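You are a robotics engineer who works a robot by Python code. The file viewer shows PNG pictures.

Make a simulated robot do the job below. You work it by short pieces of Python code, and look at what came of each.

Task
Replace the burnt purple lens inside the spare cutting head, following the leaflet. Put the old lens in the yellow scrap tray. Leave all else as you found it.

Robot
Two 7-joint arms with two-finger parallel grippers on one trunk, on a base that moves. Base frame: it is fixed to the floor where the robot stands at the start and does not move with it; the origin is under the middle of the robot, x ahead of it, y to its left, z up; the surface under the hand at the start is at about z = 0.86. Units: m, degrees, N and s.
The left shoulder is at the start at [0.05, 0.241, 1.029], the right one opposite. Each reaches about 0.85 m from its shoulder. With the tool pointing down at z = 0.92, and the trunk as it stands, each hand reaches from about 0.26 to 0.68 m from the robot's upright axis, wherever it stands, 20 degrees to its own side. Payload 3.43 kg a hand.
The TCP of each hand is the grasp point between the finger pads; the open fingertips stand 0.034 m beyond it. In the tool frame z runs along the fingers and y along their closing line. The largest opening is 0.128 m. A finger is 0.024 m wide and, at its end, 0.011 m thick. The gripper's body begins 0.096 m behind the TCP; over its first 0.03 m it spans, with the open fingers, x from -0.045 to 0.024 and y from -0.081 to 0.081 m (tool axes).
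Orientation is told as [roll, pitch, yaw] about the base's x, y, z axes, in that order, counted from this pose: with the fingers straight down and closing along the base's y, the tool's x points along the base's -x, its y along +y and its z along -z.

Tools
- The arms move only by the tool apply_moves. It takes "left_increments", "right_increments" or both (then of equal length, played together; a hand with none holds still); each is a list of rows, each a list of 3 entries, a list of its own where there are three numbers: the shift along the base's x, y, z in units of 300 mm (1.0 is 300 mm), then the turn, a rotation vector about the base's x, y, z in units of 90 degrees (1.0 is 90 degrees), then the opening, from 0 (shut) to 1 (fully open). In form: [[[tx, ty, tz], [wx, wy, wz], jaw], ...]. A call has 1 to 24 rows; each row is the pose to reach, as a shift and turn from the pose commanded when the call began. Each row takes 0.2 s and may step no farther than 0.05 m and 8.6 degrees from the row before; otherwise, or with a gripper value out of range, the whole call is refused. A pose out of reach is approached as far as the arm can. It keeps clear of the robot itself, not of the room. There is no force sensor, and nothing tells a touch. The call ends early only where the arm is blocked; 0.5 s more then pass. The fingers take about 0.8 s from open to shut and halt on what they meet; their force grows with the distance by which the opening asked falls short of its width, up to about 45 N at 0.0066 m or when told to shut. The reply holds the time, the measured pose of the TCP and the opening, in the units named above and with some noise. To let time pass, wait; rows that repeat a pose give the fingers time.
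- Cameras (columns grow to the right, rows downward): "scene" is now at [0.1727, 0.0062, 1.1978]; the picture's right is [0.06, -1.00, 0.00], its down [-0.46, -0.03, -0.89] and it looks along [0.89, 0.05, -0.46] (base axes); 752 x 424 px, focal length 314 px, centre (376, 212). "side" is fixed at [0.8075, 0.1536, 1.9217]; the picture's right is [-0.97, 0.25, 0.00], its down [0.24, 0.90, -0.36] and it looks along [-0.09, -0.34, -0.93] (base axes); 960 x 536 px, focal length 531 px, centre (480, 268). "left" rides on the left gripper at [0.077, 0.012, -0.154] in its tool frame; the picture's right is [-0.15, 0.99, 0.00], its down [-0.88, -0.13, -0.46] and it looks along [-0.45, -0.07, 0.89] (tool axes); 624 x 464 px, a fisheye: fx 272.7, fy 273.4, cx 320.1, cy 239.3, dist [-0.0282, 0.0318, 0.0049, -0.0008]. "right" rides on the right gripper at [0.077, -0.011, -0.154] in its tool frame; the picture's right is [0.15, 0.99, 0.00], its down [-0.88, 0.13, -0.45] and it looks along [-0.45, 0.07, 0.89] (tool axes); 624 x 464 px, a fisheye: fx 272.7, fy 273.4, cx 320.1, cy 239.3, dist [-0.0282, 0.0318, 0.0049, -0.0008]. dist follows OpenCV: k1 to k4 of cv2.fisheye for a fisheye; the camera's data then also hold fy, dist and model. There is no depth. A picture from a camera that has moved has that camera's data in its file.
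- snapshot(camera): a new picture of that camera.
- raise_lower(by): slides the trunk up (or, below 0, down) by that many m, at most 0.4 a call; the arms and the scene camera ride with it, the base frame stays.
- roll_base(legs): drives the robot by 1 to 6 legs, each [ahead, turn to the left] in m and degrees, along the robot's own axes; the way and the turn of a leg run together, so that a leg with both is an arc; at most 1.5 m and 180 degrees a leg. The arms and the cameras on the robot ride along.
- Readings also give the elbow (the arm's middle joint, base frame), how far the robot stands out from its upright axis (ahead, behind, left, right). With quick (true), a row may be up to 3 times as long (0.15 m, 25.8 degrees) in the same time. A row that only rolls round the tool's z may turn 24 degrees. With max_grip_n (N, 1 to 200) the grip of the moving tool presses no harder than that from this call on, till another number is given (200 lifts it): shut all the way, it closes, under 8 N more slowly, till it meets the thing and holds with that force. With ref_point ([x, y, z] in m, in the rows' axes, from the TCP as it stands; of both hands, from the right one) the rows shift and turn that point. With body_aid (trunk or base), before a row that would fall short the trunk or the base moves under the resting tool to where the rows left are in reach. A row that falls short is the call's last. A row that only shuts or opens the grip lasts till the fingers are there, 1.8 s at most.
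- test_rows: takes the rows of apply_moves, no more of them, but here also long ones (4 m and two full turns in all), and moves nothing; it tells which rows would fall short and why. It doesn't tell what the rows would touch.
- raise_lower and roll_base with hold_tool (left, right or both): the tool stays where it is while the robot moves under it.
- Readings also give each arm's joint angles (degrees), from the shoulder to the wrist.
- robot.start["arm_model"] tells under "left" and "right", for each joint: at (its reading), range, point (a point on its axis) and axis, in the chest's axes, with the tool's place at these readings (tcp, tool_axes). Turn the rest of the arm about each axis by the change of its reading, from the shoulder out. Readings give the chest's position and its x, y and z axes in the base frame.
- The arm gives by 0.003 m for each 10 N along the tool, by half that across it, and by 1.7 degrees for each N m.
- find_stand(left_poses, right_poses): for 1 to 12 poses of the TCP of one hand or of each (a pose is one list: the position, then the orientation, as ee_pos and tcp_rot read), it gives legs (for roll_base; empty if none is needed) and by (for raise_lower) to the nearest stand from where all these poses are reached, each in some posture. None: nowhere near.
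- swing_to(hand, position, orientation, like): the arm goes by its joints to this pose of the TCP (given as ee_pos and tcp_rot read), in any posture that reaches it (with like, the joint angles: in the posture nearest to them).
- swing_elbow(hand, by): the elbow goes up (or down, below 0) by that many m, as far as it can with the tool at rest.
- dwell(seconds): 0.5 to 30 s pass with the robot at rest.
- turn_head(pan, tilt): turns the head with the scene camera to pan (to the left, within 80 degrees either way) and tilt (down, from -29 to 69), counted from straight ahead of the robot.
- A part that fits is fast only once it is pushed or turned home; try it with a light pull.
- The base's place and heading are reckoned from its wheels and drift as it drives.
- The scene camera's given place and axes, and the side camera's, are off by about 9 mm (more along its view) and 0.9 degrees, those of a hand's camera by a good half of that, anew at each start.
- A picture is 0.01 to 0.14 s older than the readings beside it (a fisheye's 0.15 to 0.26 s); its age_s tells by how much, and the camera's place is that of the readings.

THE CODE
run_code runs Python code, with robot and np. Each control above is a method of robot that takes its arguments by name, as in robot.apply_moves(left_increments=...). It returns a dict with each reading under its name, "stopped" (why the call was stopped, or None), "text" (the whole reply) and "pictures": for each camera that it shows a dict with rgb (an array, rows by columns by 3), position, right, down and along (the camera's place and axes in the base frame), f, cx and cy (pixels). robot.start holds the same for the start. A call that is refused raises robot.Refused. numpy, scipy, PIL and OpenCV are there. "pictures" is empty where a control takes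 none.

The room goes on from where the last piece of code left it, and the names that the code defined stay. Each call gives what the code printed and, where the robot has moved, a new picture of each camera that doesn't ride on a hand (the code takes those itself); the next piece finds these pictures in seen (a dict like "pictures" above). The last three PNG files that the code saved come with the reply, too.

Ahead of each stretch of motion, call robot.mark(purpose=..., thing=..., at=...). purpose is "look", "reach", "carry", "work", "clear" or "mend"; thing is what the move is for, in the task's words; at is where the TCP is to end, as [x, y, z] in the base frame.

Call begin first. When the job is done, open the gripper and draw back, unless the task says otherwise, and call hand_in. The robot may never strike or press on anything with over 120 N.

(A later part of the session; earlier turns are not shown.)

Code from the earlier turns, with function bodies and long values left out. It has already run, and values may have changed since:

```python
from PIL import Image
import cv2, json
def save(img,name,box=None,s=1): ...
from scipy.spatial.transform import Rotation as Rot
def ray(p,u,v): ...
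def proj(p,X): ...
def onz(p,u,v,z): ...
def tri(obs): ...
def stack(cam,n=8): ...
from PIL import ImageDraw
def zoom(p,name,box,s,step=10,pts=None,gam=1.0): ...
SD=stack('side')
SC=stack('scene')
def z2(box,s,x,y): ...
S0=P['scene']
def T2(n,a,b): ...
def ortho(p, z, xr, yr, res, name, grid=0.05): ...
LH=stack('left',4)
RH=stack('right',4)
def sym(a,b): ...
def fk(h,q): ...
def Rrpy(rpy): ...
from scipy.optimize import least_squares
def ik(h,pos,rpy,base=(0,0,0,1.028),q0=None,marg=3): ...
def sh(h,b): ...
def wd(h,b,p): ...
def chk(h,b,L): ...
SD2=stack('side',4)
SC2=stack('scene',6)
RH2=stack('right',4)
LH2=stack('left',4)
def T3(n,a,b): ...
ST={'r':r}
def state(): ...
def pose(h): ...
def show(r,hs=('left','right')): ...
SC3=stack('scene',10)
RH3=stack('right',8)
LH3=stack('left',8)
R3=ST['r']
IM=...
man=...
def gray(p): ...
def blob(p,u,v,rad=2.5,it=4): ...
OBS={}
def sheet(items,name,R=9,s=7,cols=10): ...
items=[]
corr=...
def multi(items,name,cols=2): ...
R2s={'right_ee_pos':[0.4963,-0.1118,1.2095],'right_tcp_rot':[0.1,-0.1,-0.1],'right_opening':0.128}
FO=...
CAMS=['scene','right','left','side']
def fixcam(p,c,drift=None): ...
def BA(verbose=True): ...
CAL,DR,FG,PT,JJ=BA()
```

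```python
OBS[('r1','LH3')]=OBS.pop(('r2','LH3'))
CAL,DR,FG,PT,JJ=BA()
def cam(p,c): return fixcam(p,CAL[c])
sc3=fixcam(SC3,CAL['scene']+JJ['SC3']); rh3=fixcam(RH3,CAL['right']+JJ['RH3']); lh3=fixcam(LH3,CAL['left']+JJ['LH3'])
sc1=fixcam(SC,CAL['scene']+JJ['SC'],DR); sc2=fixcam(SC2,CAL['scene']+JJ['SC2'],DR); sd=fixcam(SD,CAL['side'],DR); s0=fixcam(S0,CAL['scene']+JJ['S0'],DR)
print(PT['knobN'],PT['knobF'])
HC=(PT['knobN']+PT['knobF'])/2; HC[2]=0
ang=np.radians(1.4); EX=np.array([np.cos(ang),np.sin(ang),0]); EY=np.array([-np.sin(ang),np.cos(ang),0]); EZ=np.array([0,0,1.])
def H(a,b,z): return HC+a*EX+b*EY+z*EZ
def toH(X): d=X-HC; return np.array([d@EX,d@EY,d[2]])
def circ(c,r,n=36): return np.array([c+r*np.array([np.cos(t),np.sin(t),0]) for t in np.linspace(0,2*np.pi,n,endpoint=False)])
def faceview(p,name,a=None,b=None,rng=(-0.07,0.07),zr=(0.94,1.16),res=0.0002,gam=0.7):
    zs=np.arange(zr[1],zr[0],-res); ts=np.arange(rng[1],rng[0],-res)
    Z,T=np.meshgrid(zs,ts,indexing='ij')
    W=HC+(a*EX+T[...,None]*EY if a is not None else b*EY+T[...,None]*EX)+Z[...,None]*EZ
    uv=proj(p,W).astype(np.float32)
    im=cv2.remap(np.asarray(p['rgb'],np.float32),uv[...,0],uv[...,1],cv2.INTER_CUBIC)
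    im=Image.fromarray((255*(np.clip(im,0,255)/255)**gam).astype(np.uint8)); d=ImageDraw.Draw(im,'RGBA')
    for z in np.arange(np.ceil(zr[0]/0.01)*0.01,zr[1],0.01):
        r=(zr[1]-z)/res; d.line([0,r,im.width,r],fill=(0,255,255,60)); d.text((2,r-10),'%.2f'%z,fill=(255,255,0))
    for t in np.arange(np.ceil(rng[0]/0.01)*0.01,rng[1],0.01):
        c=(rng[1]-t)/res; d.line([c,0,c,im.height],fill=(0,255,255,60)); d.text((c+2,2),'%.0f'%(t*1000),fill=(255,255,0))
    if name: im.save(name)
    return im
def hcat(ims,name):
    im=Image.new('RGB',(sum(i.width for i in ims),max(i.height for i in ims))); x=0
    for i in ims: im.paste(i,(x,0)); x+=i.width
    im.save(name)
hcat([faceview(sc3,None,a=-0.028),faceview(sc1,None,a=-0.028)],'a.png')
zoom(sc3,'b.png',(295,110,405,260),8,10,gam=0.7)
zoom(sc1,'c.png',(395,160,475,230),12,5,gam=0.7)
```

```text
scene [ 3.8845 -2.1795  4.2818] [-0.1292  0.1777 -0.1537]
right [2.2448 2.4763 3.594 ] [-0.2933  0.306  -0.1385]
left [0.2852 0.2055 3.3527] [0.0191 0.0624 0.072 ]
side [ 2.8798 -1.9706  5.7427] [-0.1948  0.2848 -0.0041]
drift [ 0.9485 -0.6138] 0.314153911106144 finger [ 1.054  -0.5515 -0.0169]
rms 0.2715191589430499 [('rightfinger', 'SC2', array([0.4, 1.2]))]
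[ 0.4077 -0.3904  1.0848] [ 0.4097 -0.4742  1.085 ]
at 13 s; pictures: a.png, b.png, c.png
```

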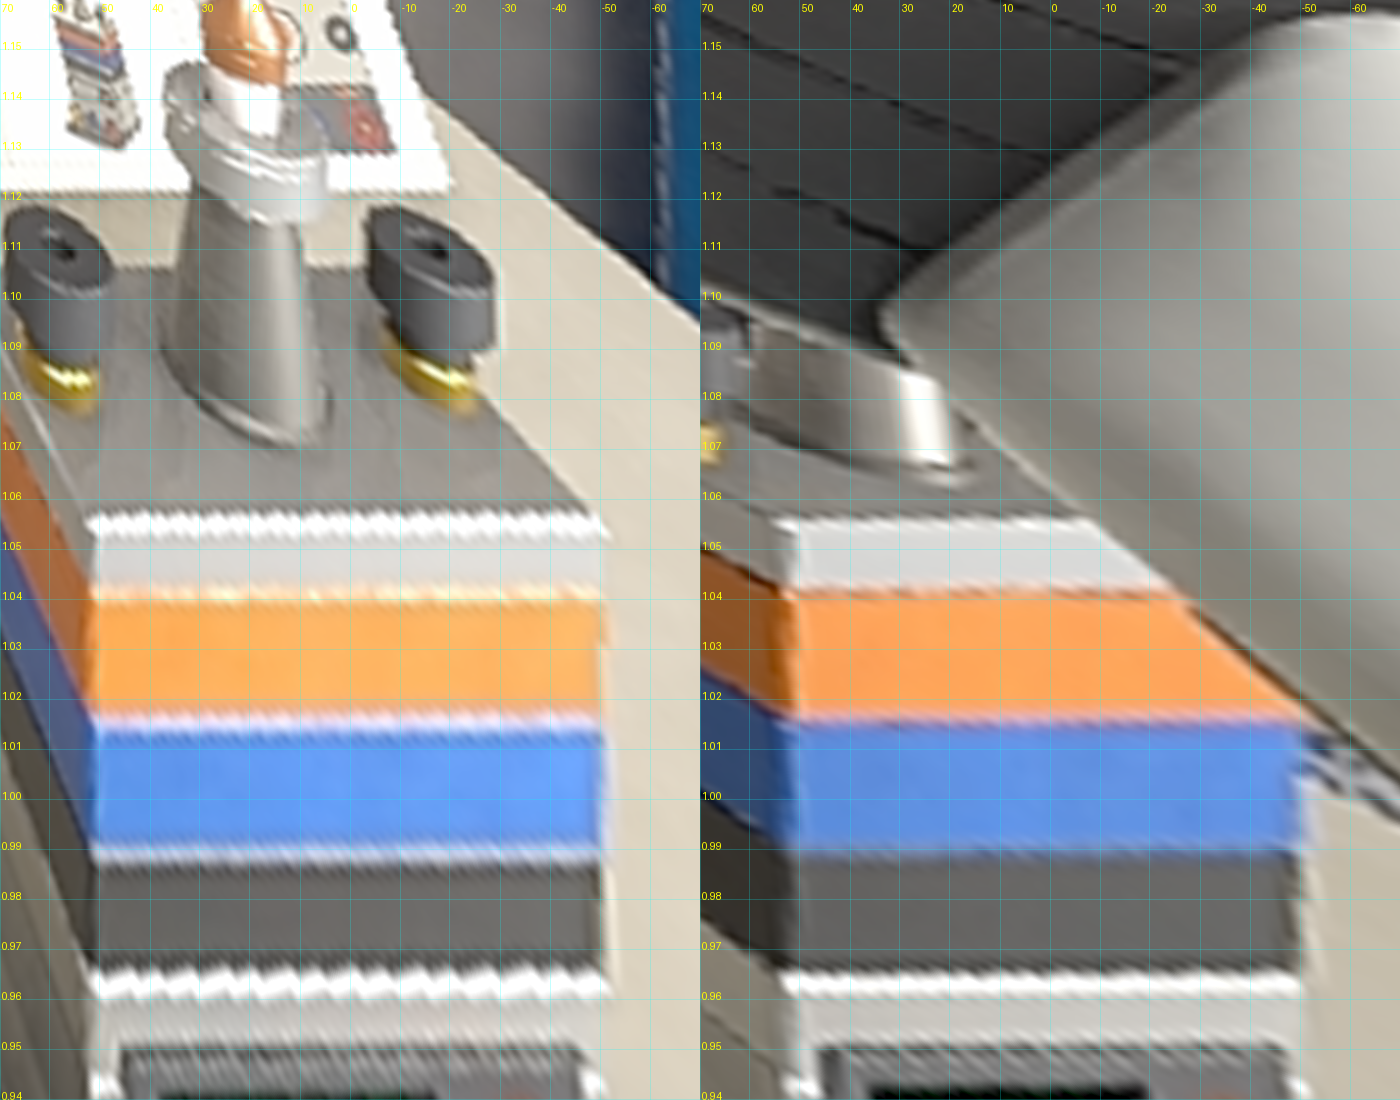

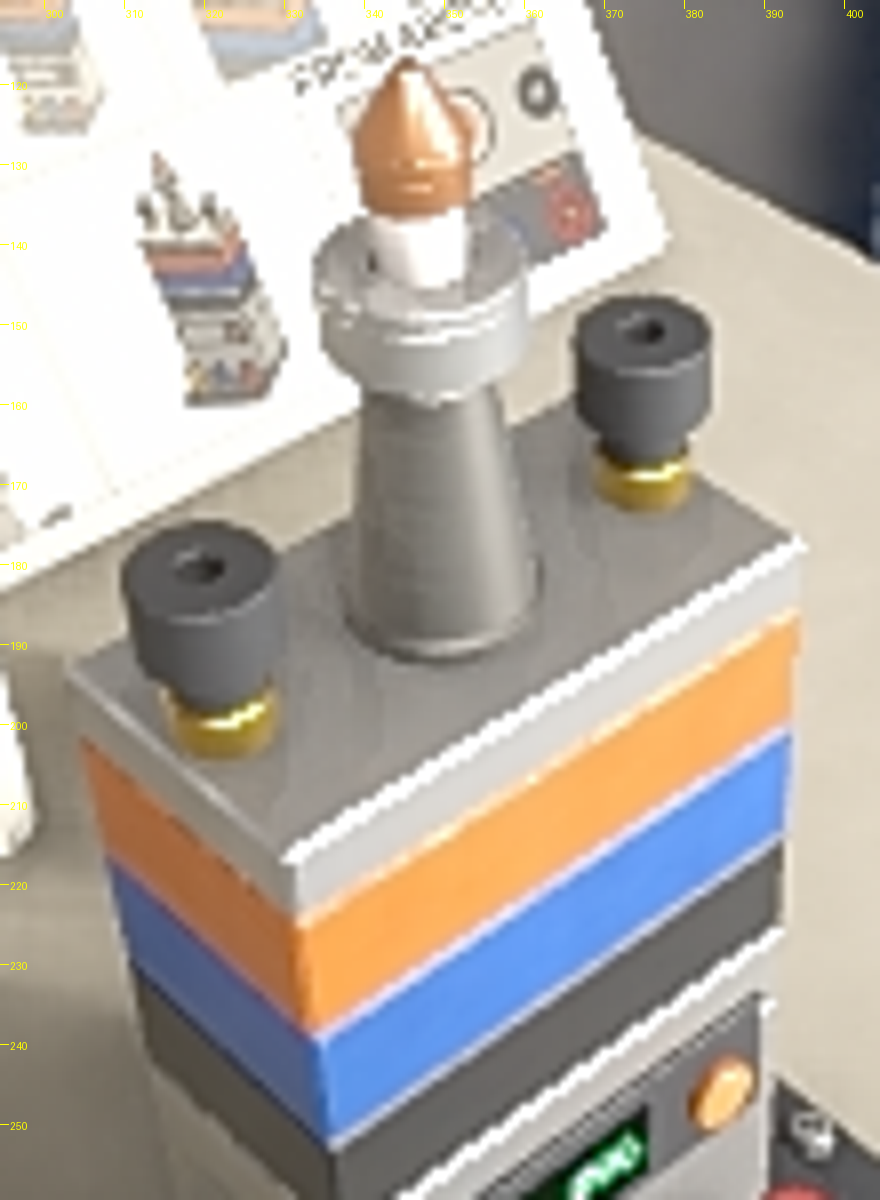

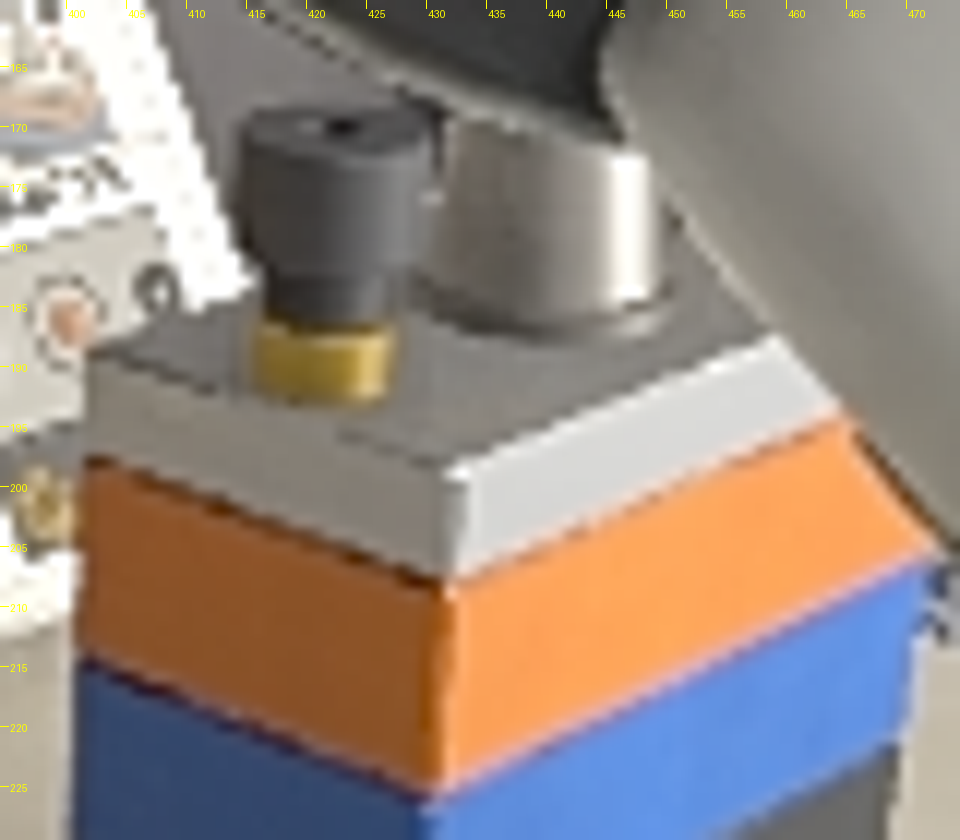

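```python
def overlay(p,name,box,s,curves,gam=0.7,step=10):
    zoom(p,'/tmp/_t.bmp',box,s,step,gam=gam); im=Image.open('/tmp/_t.bmp').copy(); d=ImageDraw.Draw(im)
    for c in curves:
        uv=proj(p,np.asarray(c)); xy=(uv-np.array(box[:2])+.5)*s
        for x,y in xy: d.ellipse([x-.8,y-.8,x+.8,y+.8],fill=(0,255,0))
    if name: im.save(name)
    return im
def rect(c,hw,hl,n=14,ex=None):
    ex=EX if ex is None else ex; ey=np.cross(EZ,ex)
    t=np.linspace(-1,1,n)[:,None]
    return np.vstack([c+hw*ex+t*hl*ey,c-hw*ex+t*hl*ey,c+t*hw*ex+hl*ey,c+t*hw*ex-hl*ey])
cur=[rect(H(0,0,1.0548),0.028,0.051)]
for b in (0.042,-0.042):
    cur+=[circ(H(0,b,1.085),0.0105),circ(H(0,b,1.069),0.0105),circ(H(0,b,1.061),0.008),circ(H(0,b,1.055),0.008)]
cur+=[circ(H(0,0,1.055),0.015),circ(H(0,0,1.111),0.014),circ(H(0,0,1.10),0.014),circ(H(0,0,1.145),0.001)]
overlay(sc3,'a.png',(295,110,405,230),10,cur)
hcat([overlay(rh3,None,(400,120,510,215),7,cur),overlay(lh3,None,(45,185,135,280),7,cur)],'b.png')
B=(0.0492,-0.1397,-45.9,1.17); YAW=-88.6
chk('right',B,[((0.41,-0.474,1.21),(0,0,YAW)),((0.41,-0.474,1.105),(0,0,YAW)),((0.408,-0.39,1.105),(0,0,YAW)),((0.39,-0.29,0.895),(0,0,YAW)),((0.44,-0.29,0.895),(0,0,YAW)),((0.409,-0.432,1.025),(0,0,YAW)),((0.33,-0.59,0.895),(0,0,YAW)),((0.33,-0.715,0.895),(0,0,YAW)),((0.41,-0.62,0.895),(0,0,YAW)),((0.41,-0.66,0.895),(0,0,YAW))])
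ortho(rh3,0.861,(0.25,0.7),(-0.82,-0.15),0.0006,'c.png')
```

```text
right (0.41, -0.474, 1.21) (0, 0, -88.6) err 0.0 [121.  -7. -87.  41. -68. 112. -84.] [ 0.13 -0.49  1.33]
   right (0.41, -0.474, 1.105) (0, 0, -88.6) err 0.0 [111.   1. -89.  62. -72. 100. -74.] [ 0.12 -0.54  1.28]
   right (0.408, -0.39, 1.105) (0, 0, -88.6) err 0.0 [112.  -5. -87.  68. -69.  99. -63.] [ 0.14 -0.52  1.29]
   right (0.39, -0.29, 0.895) (0, 0, -88.6) err 0.0 [  95.  -13. -102.   83.  -84.   78.  -43.] [ 0.18 -0.5   1.19]
   right (0.44, -0.29, 0.895) (0, 0, -88.6) err 0.0 [ 89. -19. -97.  66. -88.  83. -52.] [ 0.2  -0.46  1.16]
   right (0.409, -0.432, 1.025) (0, 0, -88.6) err 0.0 [101.   1. -88.  73. -80.  95. -64.] [ 0.13 -0.55  1.23]
   right (0.33, -0.59, 0.895) (0, 0, -88.6) err 0.0 [ 90.  24. -96.  82. -89.  83. -80.] [ 0.03 -0.63  1.17]
   right (0.33, -0.715, 0.895) (0, 0, -88.6) err 0.0 [  88.   22.  -95.   54.  -88.   84. -105.] [ 0.05 -0.62  1.16]
   right (0.41, -0.62, 0.895) (0, 0, -88.6) err 0.0 [ 88.   7. -95.  49. -88.  85. -96.] [ 0.11 -0.58  1.16]
   right (0.41, -0.66, 0.895) (0, 0, -88.6) err 0.0 [  88.    4.  -95.   36.  -87.   85. -105.] [ 0.12 -0.57  1.16]
at 13 s; pictures: a.png, b.png, c.png
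```

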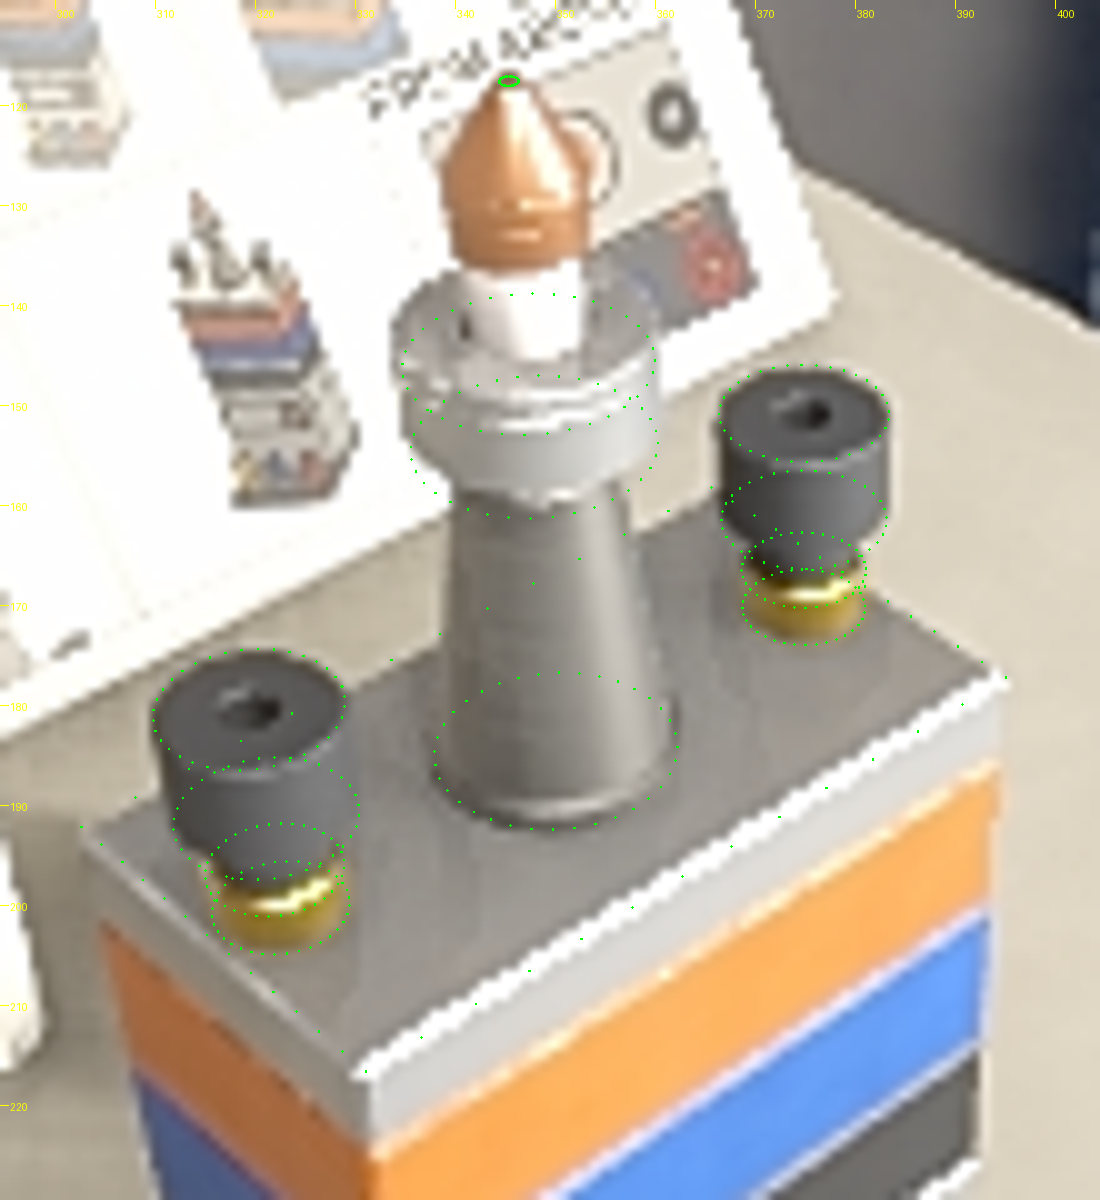

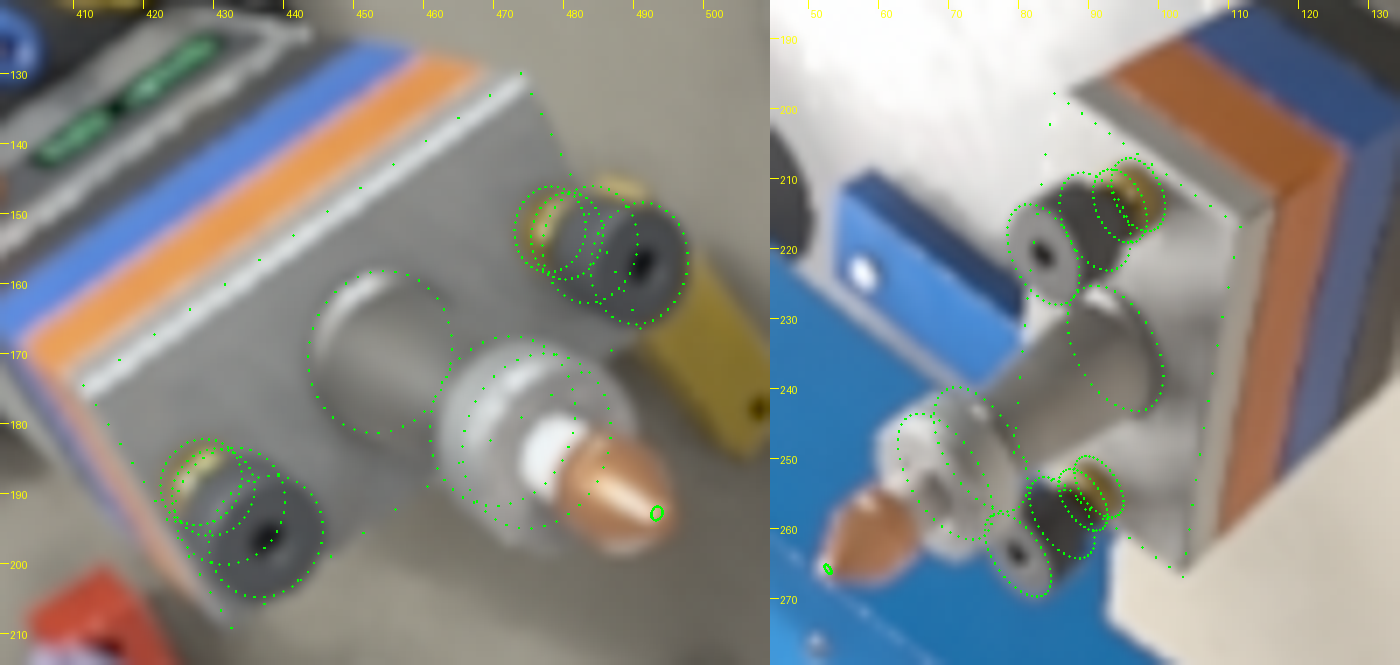

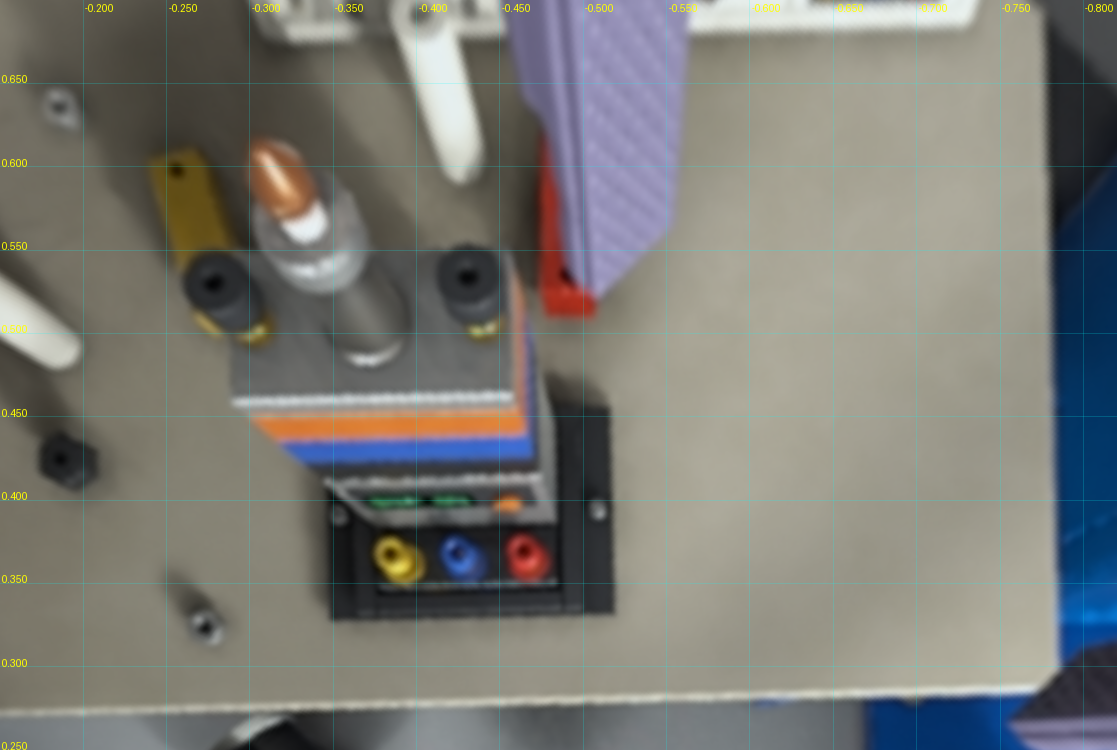

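```python
from scipy.spatial.transform import Slerp
TIP=0.034; ZT=0.8612
CMD={h:[*pose(h),1.0] for h in ('left','right')}
JAW=lambda w: float(np.clip(w/0.128,0,1))
def plan(start,wps,acc=0.55):
    """wps: dicts p,R,j,v,r (corner radius). returns samples (p,R,j) each 0.2 s"""
    P=[np.array(start[0],float)]; Rs=[start[1]]; Js=[start[2]]; V=[]; RAD=[0]
    for w in wps:
        P.append(np.array(w.get('p',P[-1]),float)); Rs.append(w.get('R',Rs[-1])); Js.append(w.get('j',Js[-1])); V.append(w.get('v',0.235)); RAD.append(w.get('r',0.04))
    n=len(P)-1; L=[max(np.linalg.norm(P[i+1]-P[i]),1e-6) for i in range(n)]
    pts=[]; us=[]
    cut=[0]+[min(RAD[i],0.5*L[i-1] if i>1 else 0.9*L[i-1],0.5*L[i] if i<n-1 else 0.9*L[i]) for i in range(1,n)]+[0]
    for i in range(n):
        a=cut[i]/L[i]; b=1-cut[i+1]/L[i]
        for t in np.linspace(a,b,40): pts.append(P[i]+t*(P[i+1]-P[i])); us.append(i+t)
        if i<n-1 and cut[i+1]>0:
            A=P[i]+b*(P[i+1]-P[i]); c=cut[i+1]/L[i+1]; C=P[i+1]+c*(P[i+2]-P[i+1])
            for t in np.linspace(0,1,30)[1:-1]:
                pts.append((1-t)**2*A+2*t*(1-t)*P[i+1]+t*t*C); us.append(i+b+t*(1+c-b))
    pts=np.array(pts); us=np.clip(np.array(us),0,n)
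    sl=Slerp(np.arange(n+1),Rot.from_matrix(np.array(Rs))); RR=sl(us)
    dang=np.degrees((RR[1:]*RR[:-1].inv()).magnitude())
    ds=np.maximum(np.maximum(np.linalg.norm(np.diff(pts,axis=0),axis=1),dang*0.235/40),1e-9)
    v=np.array([V[min(int(u-1e-9),n-1)] for u in us]); v[0]=0; v[-1]=0
    for i in range(1,len(v)): v[i]=min(v[i],np.sqrt(v[i-1]**2+2*acc*ds[i-1]))
    for i in range(len(v)-2,-1,-1): v[i]=min(v[i],np.sqrt(v[i+1]**2+2*acc*ds[i]))
    T=np.r_[0,np.cumsum(2*ds/np.maximum(v[1:]+v[:-1],1e-6))]
    N=max(1,int(np.ceil(T[-1]/0.2-1e-6))); out=[]
    for t in np.linspace(0,T[-1],N+1)[1:]:
        u=np.interp(t,T,us)
        out.append((np.array([np.interp(t,T,pts[:,k]) for k in range(3)]),sl(u).as_matrix(),float(np.interp(u,np.arange(n+1),Js))))
    return out
def torows(start,S):
    return [[list(map(float,(p-start[0])/0.3)),list(map(float,Rot.from_matrix(R@start[1].T).as_rotvec()/(np.pi/2))),float(np.clip(j,0,1))] for p,R,j in S]
LOG=[]
def run(S,free=True,test=False,**kw):
    """S: {hand: samples}; CMD holds the pose the samples start from"""
    n=max(len(s) for s in S.values()); S={h:s+[s[-1]]*(n-len(s)) for h,s in S.items()}
    if test:
        for i in range(0,n,24):
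            print(robot.test_rows(**{h+'_increments':torows(CMD[h],s[i:i+24]) for h,s in S.items()})['text'])
        return
    for i in range(0,n,24):
        r=robot.apply_moves(**{h+'_increments':torows(CMD[h],s[i:i+24]) for h,s in S.items()},**kw)
        ST['r']=r
        for h,s in S.items(): CMD[h]=list(s[i:i+24][-1])
        for h in S:
            p,R=pose(h); e=(p-CMD[h][0])*1000; a=np.degrees(Rot.from_matrix(R@CMD[h][1].T).as_rotvec())
            print('t %.1f %s rows %d pos %s err mm %s deg %s open %.4f q %s'%(r['t'],h,len(S[h][i:i+24]),p,np.round(e,1),np.round(a,1),r[h+'_opening'],np.round(r[h+'_joint angles']).astype(int)),'STOPPED '+str(r['stopped']) if r['stopped'] else '')
        LOG.append(r)
        if r['stopped']: print(r['text']); raise RuntimeError('stopped')
    return r
def sync(h):
    p,R=pose(h); CMD[h][0]=p; CMD[h][1]=R
def go(h,wps,test=False,hold=0,**kw):
    S=plan(CMD[h],wps); S+= [S[-1]]*hold
    return run({h:S},test=test,**kw)
def grip(h,j,**kw):
    return run({h:[(CMD[h][0],CMD[h][1],j)]},**kw)
RW=Rrpy([0,0,YAW])
KF=H(0,-0.042,0); KN=H(0,0.042,0)
def up(p,z): return np.array([p[0],p[1],z])
W=[dict(p=[0.385,-0.505,1.195],R=Rrpy([0,0,-80]),j=JAW(0.05),r=0.03),dict(p=up(KF,1.137),R=RW,j=JAW(0.040))]
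go('right',W,test=True)
robot.mark(purpose="reach", thing="far knob of the cutting head", at=list(up(KF,1.104)))
go('right',W)
def look(c,n=4): return cam(stack(c,n),c)
def fingers(h):
    p,R=pose(h); o=ST['r'][h+'_opening']/2+FG[0]; out=[]
    for sy in (-1,1):
        out.append(np.array([p+R@np.array([x,sy*o,TIP+FG[1]]) for x in np.linspace(-.012,.012,9)]))
        for sx in (-1,1): out.append(np.array([p+R@np.array([sx*.012,sy*o,TIP+FG[1]-z]) for z in np.linspace(0,.03,7)]))
    return out
rh=look('right'); sc=look('scene')
hcat([overlay(rh,None,(250,110,390,290),5,cur+fingers('right')),overlay(sc,None,(295,70,435,250),5,cur+fingers('right'))],'a.png')
```

```text
every row is in reach
t 15.6 right rows 8 pos [ 0.4094 -0.4746  1.1365] err mm [-0.3 -0.3 -0.5] deg [ 0.1 -0.3 -0.1] open 0.0400 q [118   0 -96  58 -62  99 -78]
at 16 s; pictures: scene, side, a.png
```

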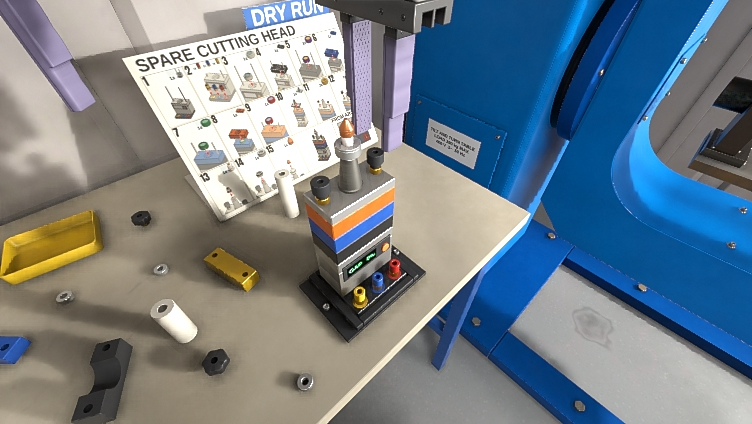

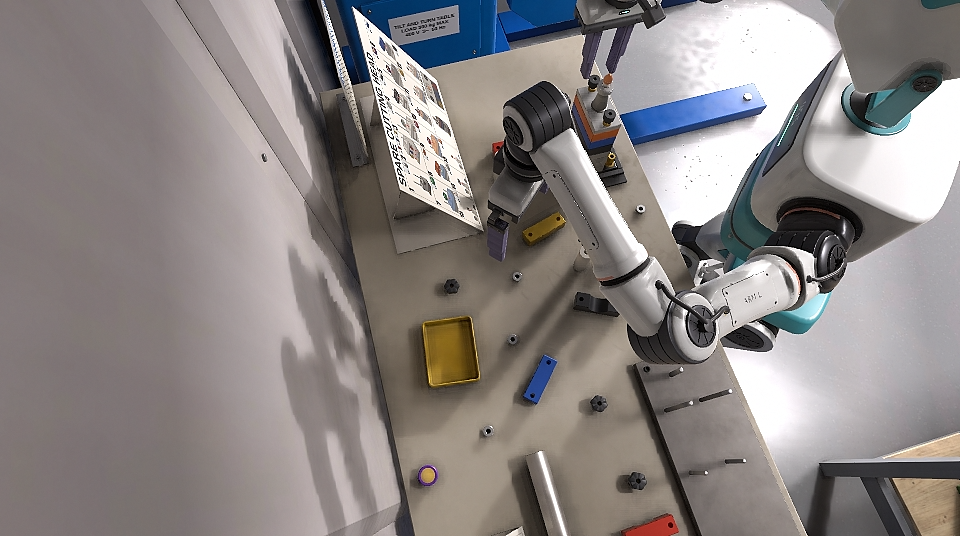

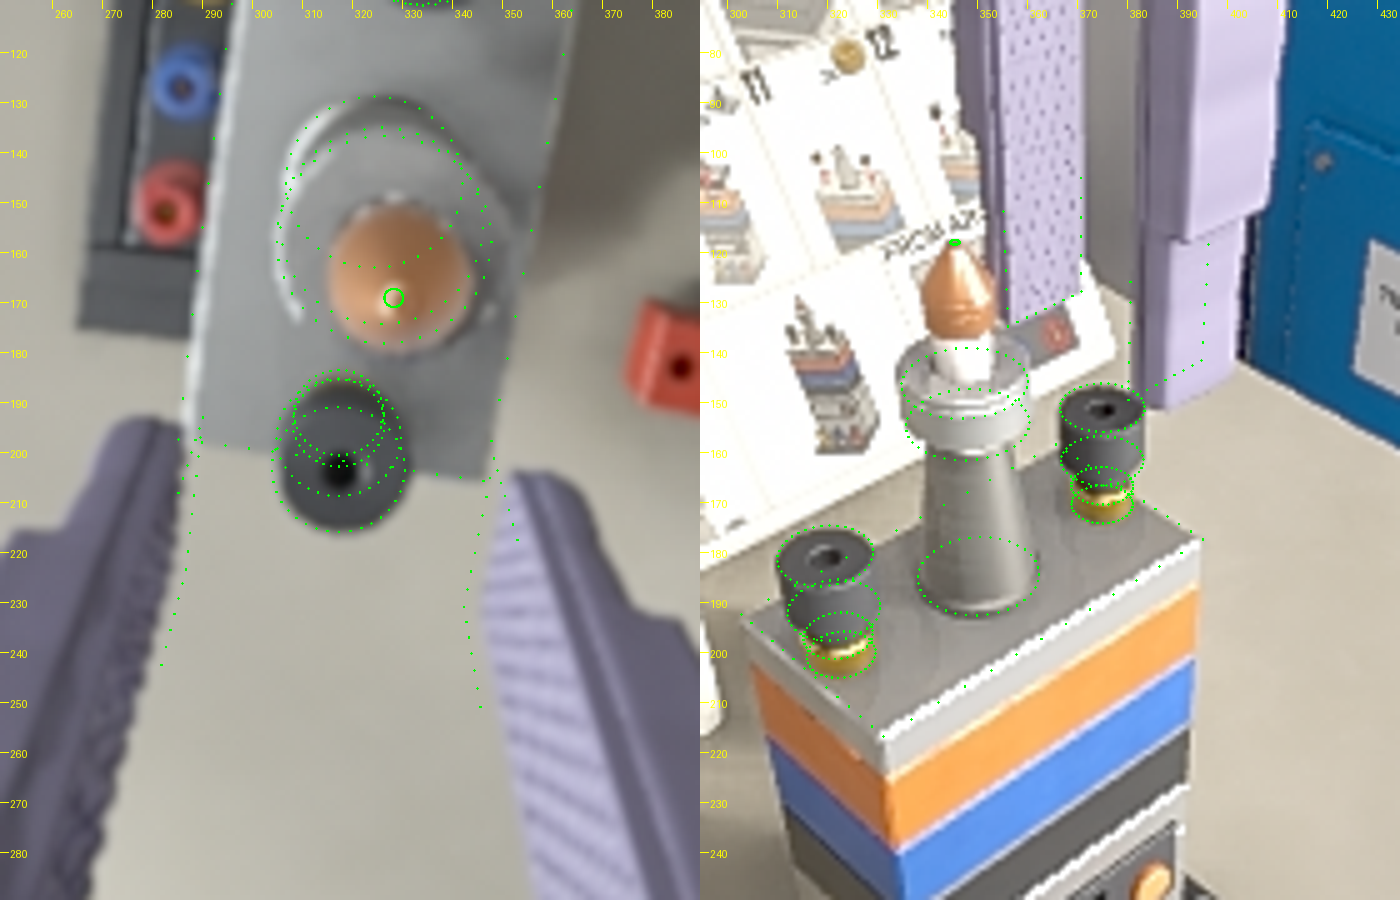

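```python
ZK=1.1035
sync('right')
go('right',[dict(p=up(KF,ZK),R=RW,v=0.10)])
grip('right',0.0,max_grip_n=40)
G_KF=pose('right')
robot.mark(purpose="work", thing="far knob (pull it off its rod)", at=list(up(KF,ZK+0.032)))
go('right',[dict(p=up(KF,ZK+0.008),v=0.02)])
rh=look('right'); sc=look('scene')
hcat([overlay(rh,None,(250,130,390,310),5,fingers('right')),overlay(sc,None,(295,70,435,250),5,cur+fingers('right'))],'a.png')
```

```text
t 16.6 right rows 3 pos [ 0.4081 -0.4746  1.1038] err mm [-1.6 -0.3  0.3] deg [-0.1  0.4 -0.1] open 0.0400 q [116   0 -99  62 -63  95 -77] 
t 17.9 right rows 1 pos [ 0.4099 -0.4755  1.1044] err mm [ 0.2 -1.2  0.9] deg [-0.1  0.4 -0.1] open 0.0207 q [116   0 -99  62 -63  96 -77] 
t 18.7 right rows 3 pos [ 0.4102 -0.4756  1.1044] err mm [ 0.5 -1.3 -7.1] deg [-0.   0.4  0. ] open 0.0207 q [116   0 -99  62 -63  96 -77]
at 19 s; pictures: scene, side, a.png
```

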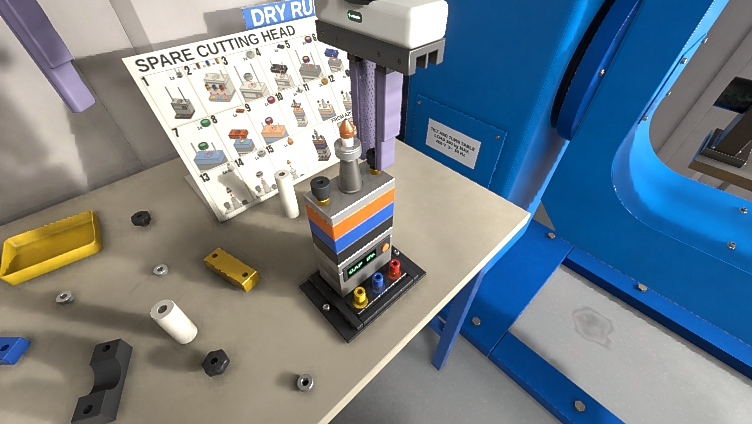

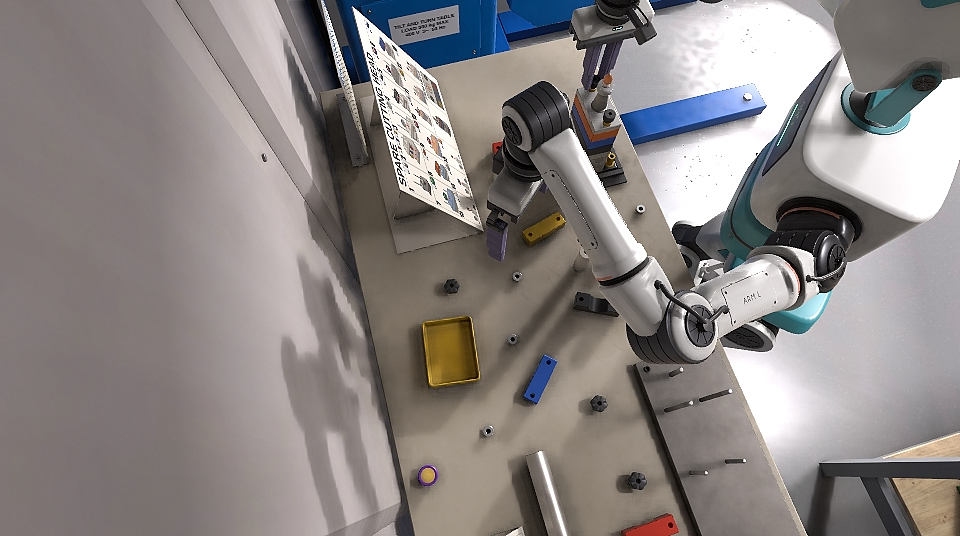

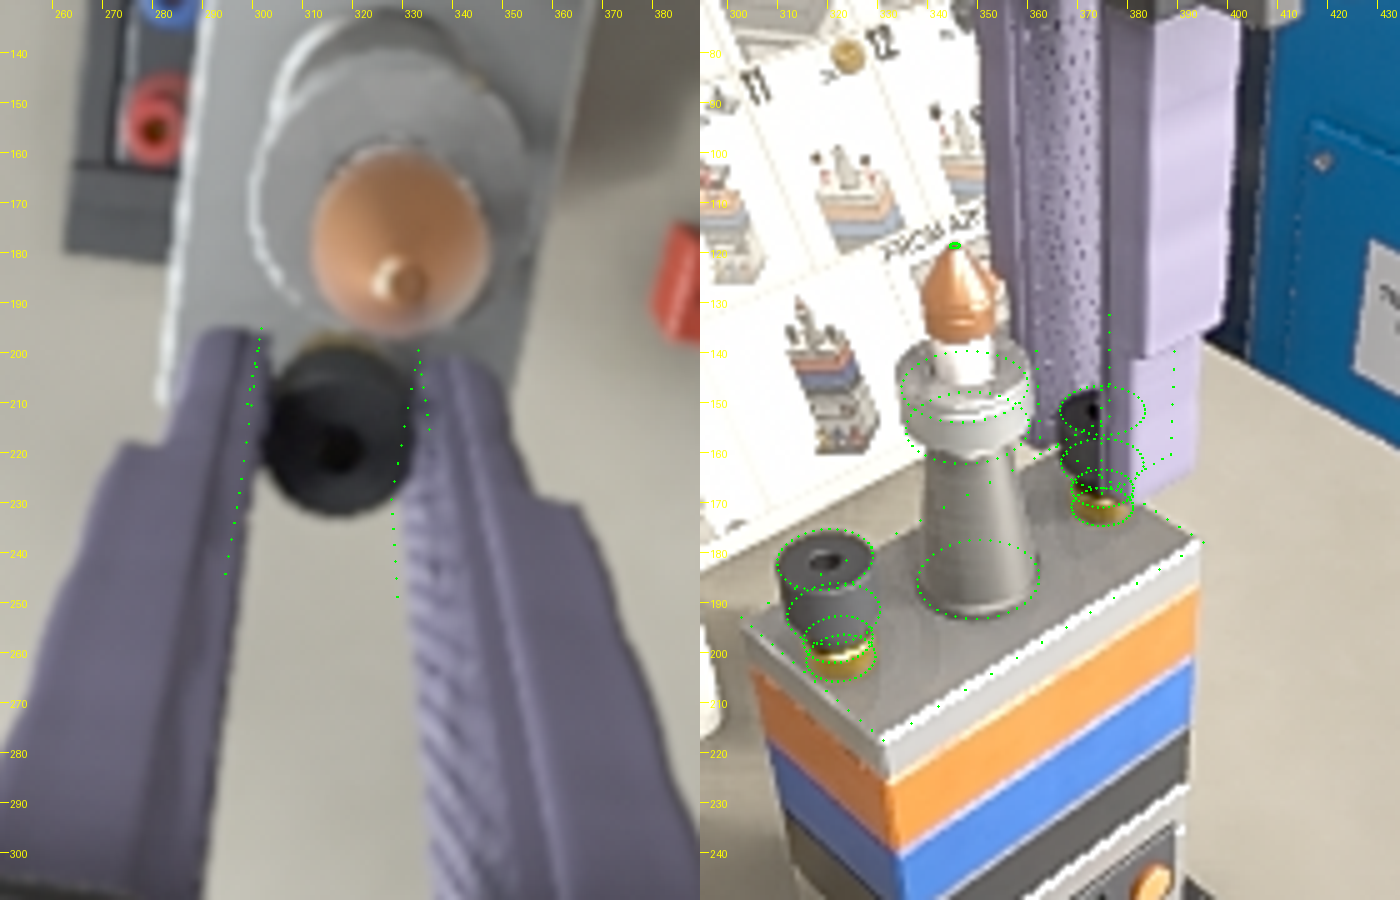

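```python
rh=look('right',12); lh=look('left',8); sc=look('scene',8)
zoom(rh,'a.png',(0,0,624,464),2,50,gam=0.8)
# leaflet plane from corners
TL,_=tri([(sc3,122,58),(sc2,250,180),(sd,400.5,190)]); TR,_=tri([(sc3,334,11.5),(sc2,386,151),(sd,352,6)]); BL,_=tri([(sc3,221,221.5),(sc2,297,308.5),(sd,483,231)]); print(TL,TR,BL)
def leaf(p,ur=(0,1),vr=(0,1),W=1400):
    a=TR-TL; b=BL-TL; Hh=int(W*(vr[1]-vr[0])*np.linalg.norm(b)/((ur[1]-ur[0])*np.linalg.norm(a)))
    U,V=np.meshgrid(np.linspace(*ur,W),np.linspace(*vr,Hh))
    uv=proj(p,TL+U[...,None]*a+V[...,None]*b).astype(np.float32)
    im=cv2.remap(np.asarray(p['rgb'],np.float32),uv[...,0],uv[...,1],cv2.INTER_LANCZOS4)
    return Image.fromarray(np.clip(im,0,255).astype(np.uint8))
hcat([leaf(q,(0.62,1),(0.38,0.72),700) for q in (sc3,sc2)],'b.png')
hcat([leaf(q,(0.62,1),(0.38,0.72),700) for q in (rh,sc1)],'c.png')
```

```text
[ 0.8201 -0.3059  1.1255] [ 0.8316 -0.7275  1.1246] [ 0.6721 -0.3112  0.864 ]
at 19 s; pictures: a.png, b.png, c.png
```

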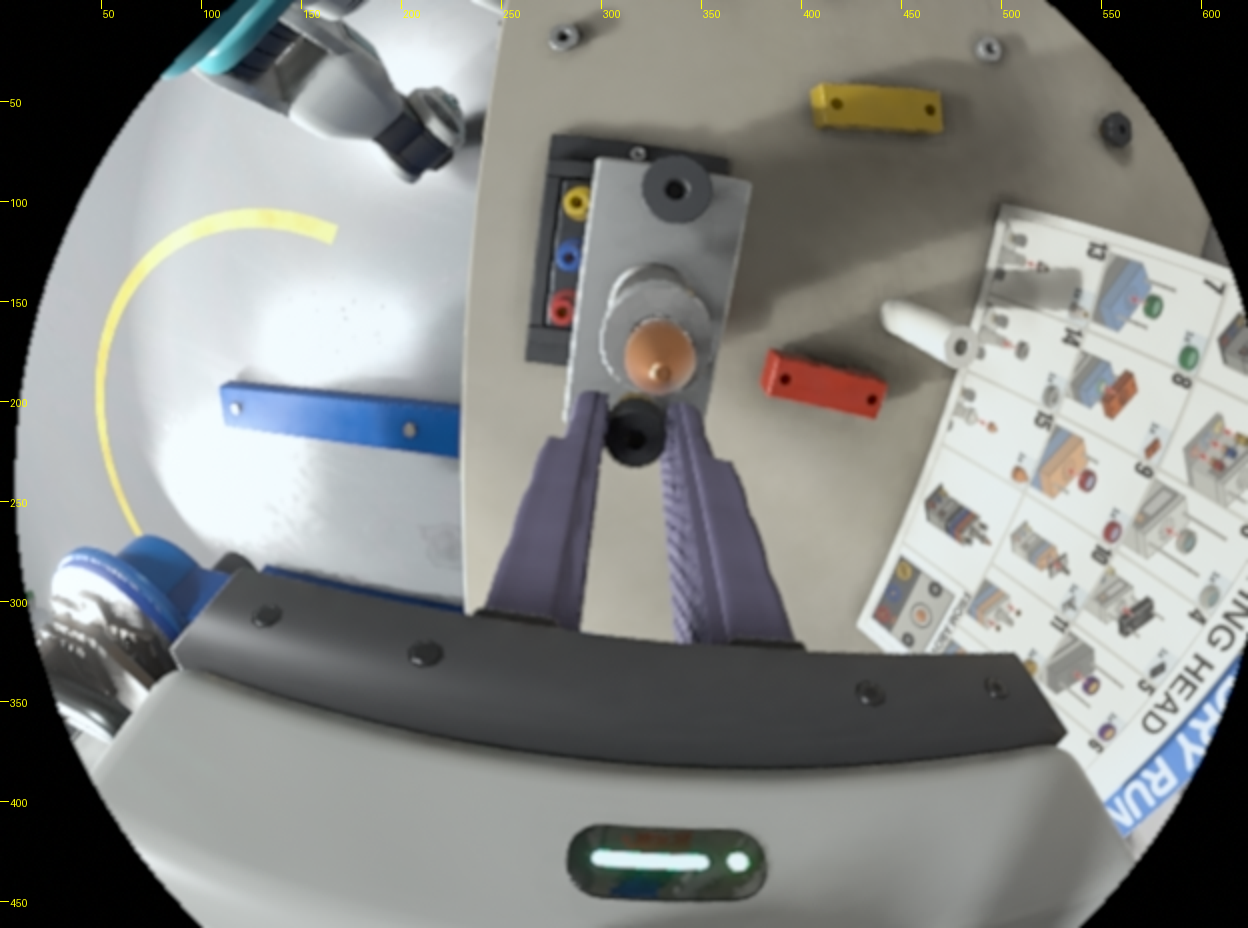

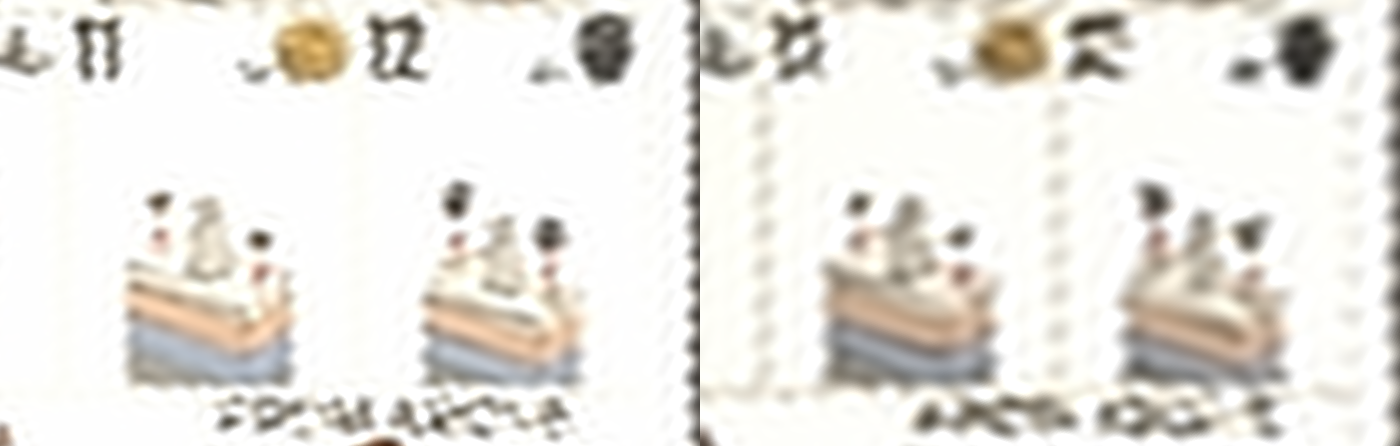

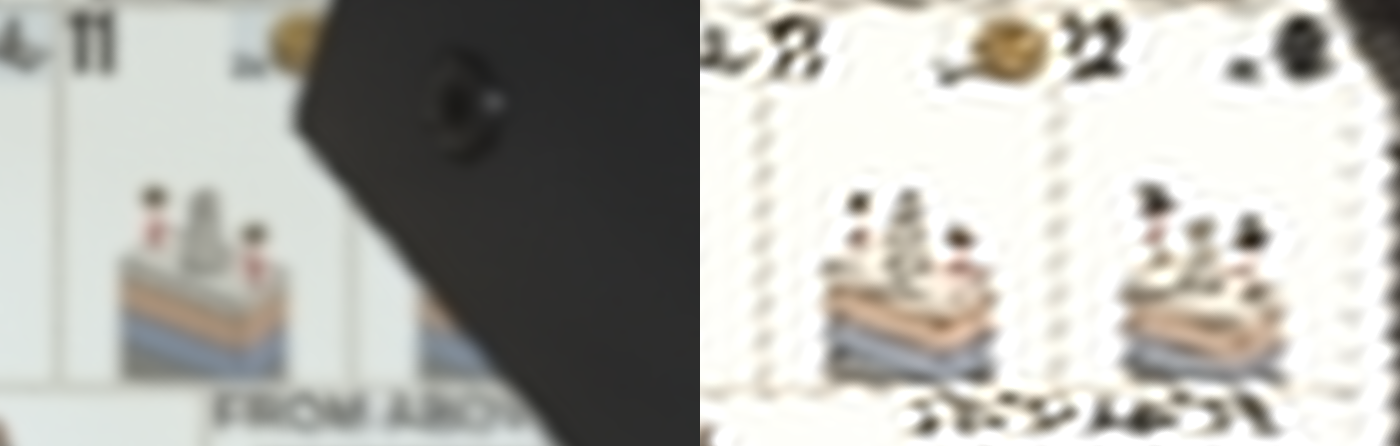

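```python
go('right',[dict(p=up(KF,ZK+0.0125),v=0.015)])
rh=look('right'); sc=look('scene')
hcat([overlay(rh,None,(250,130,390,310),5,fingers('right')),overlay(sc,None,(295,70,435,250),5,cur+fingers('right'))],'a.png')
```

```text
t 19.5 right rows 2 pos [ 0.4105 -0.4752  1.1099] err mm [ 0.8 -0.9 -6.1] deg [ 0.2  0.4 -0.1] open 0.0209 q [116   0 -98  61 -63  96 -77]
at 20 s; pictures: scene, side, a.png
```

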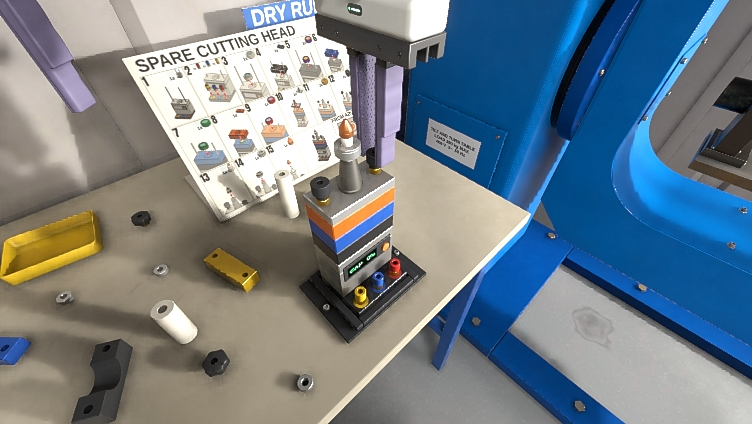

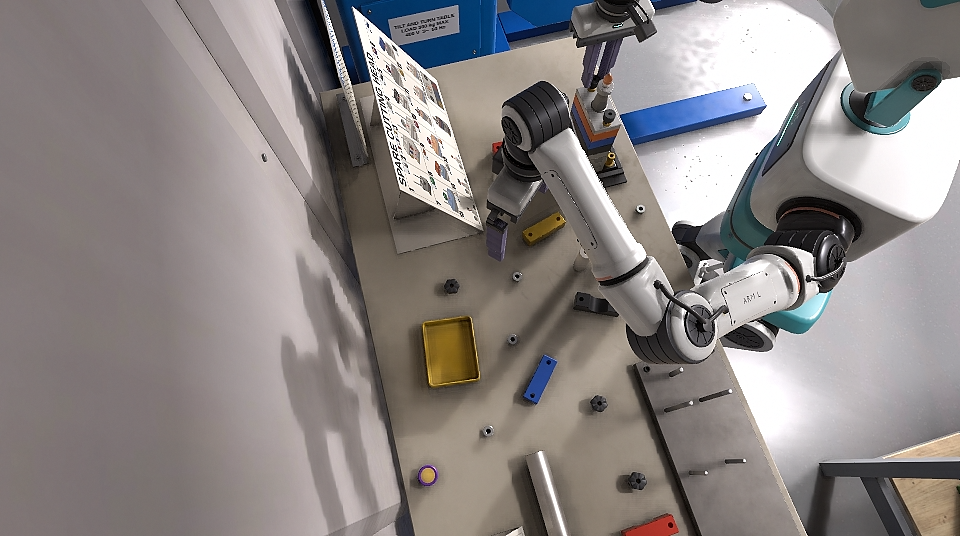

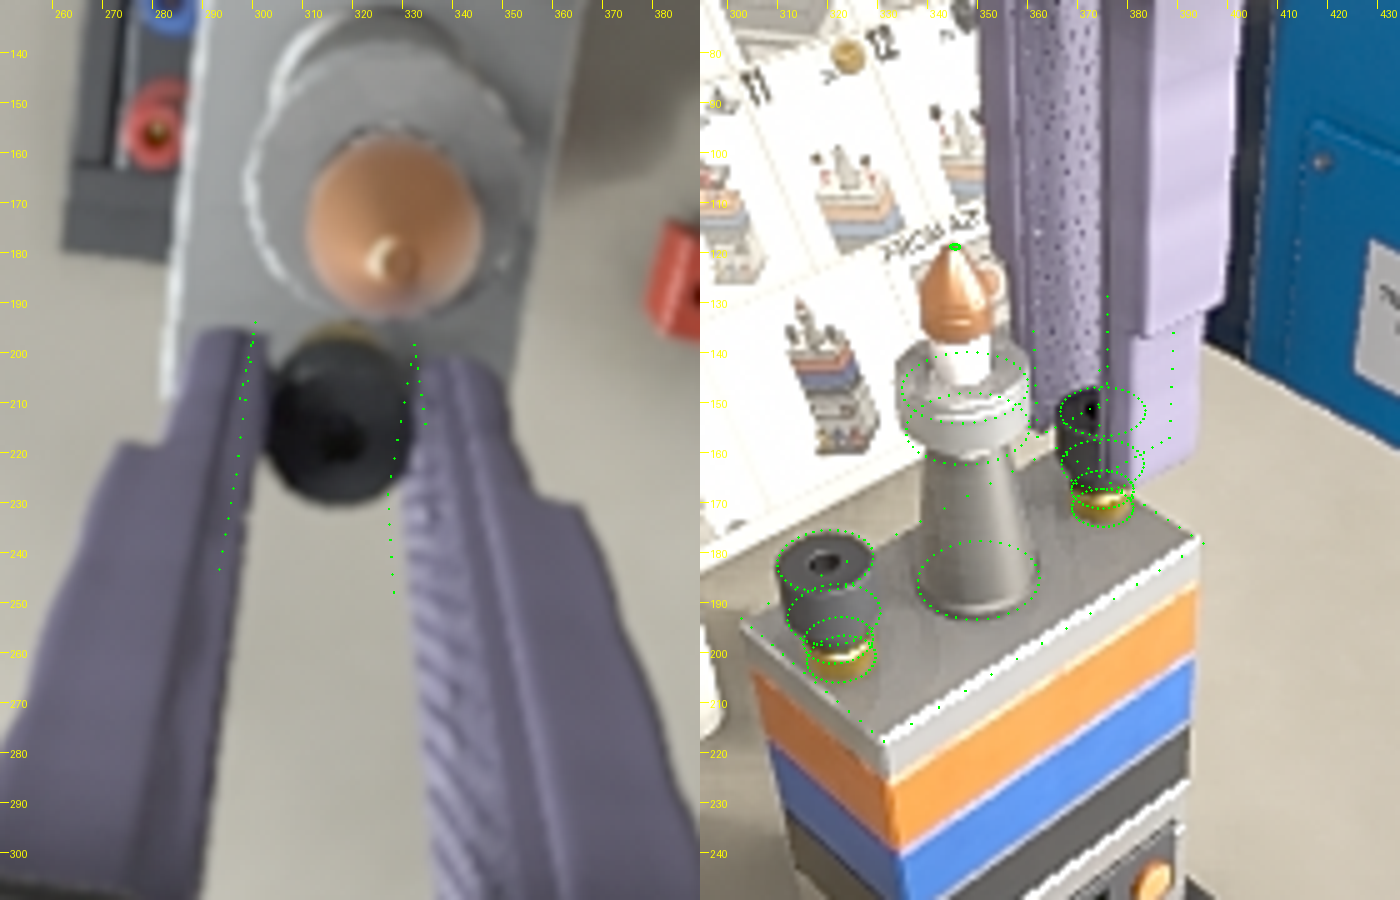

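```python
rh=look('right',16); sc=look('scene',12)
def enh(p,box,s,lo=2,hi=98):
    a=np.asarray(p['rgb'],float)[box[1]:box[3],box[0]:box[2]]
    l,h=np.percentile(a,lo),np.percentile(a,hi); a=np.clip((a-l)/(h-l),0,1)**0.7*255
    return Image.fromarray(a.astype(np.uint8)).resize((int(a.shape[1]*s),int(a.shape[0]*s)),Image.LANCZOS)
hcat([enh(rh,(312,70,364,122),12,1,60),enh(rh,(292,188,344,240),12,1,60)],'a.png')
hcat([enh(sc,(335,235,400,290),10),enh(sc,(300,165,345,215),12,1,80)],'b.png')
hcat([enh(S0,(80,85,280,225),5),enh(RH,(510,310,610,430),4).rotate(180)],'c.png')
```

```text
at 20 s; pictures: a.png, b.png, c.png
```

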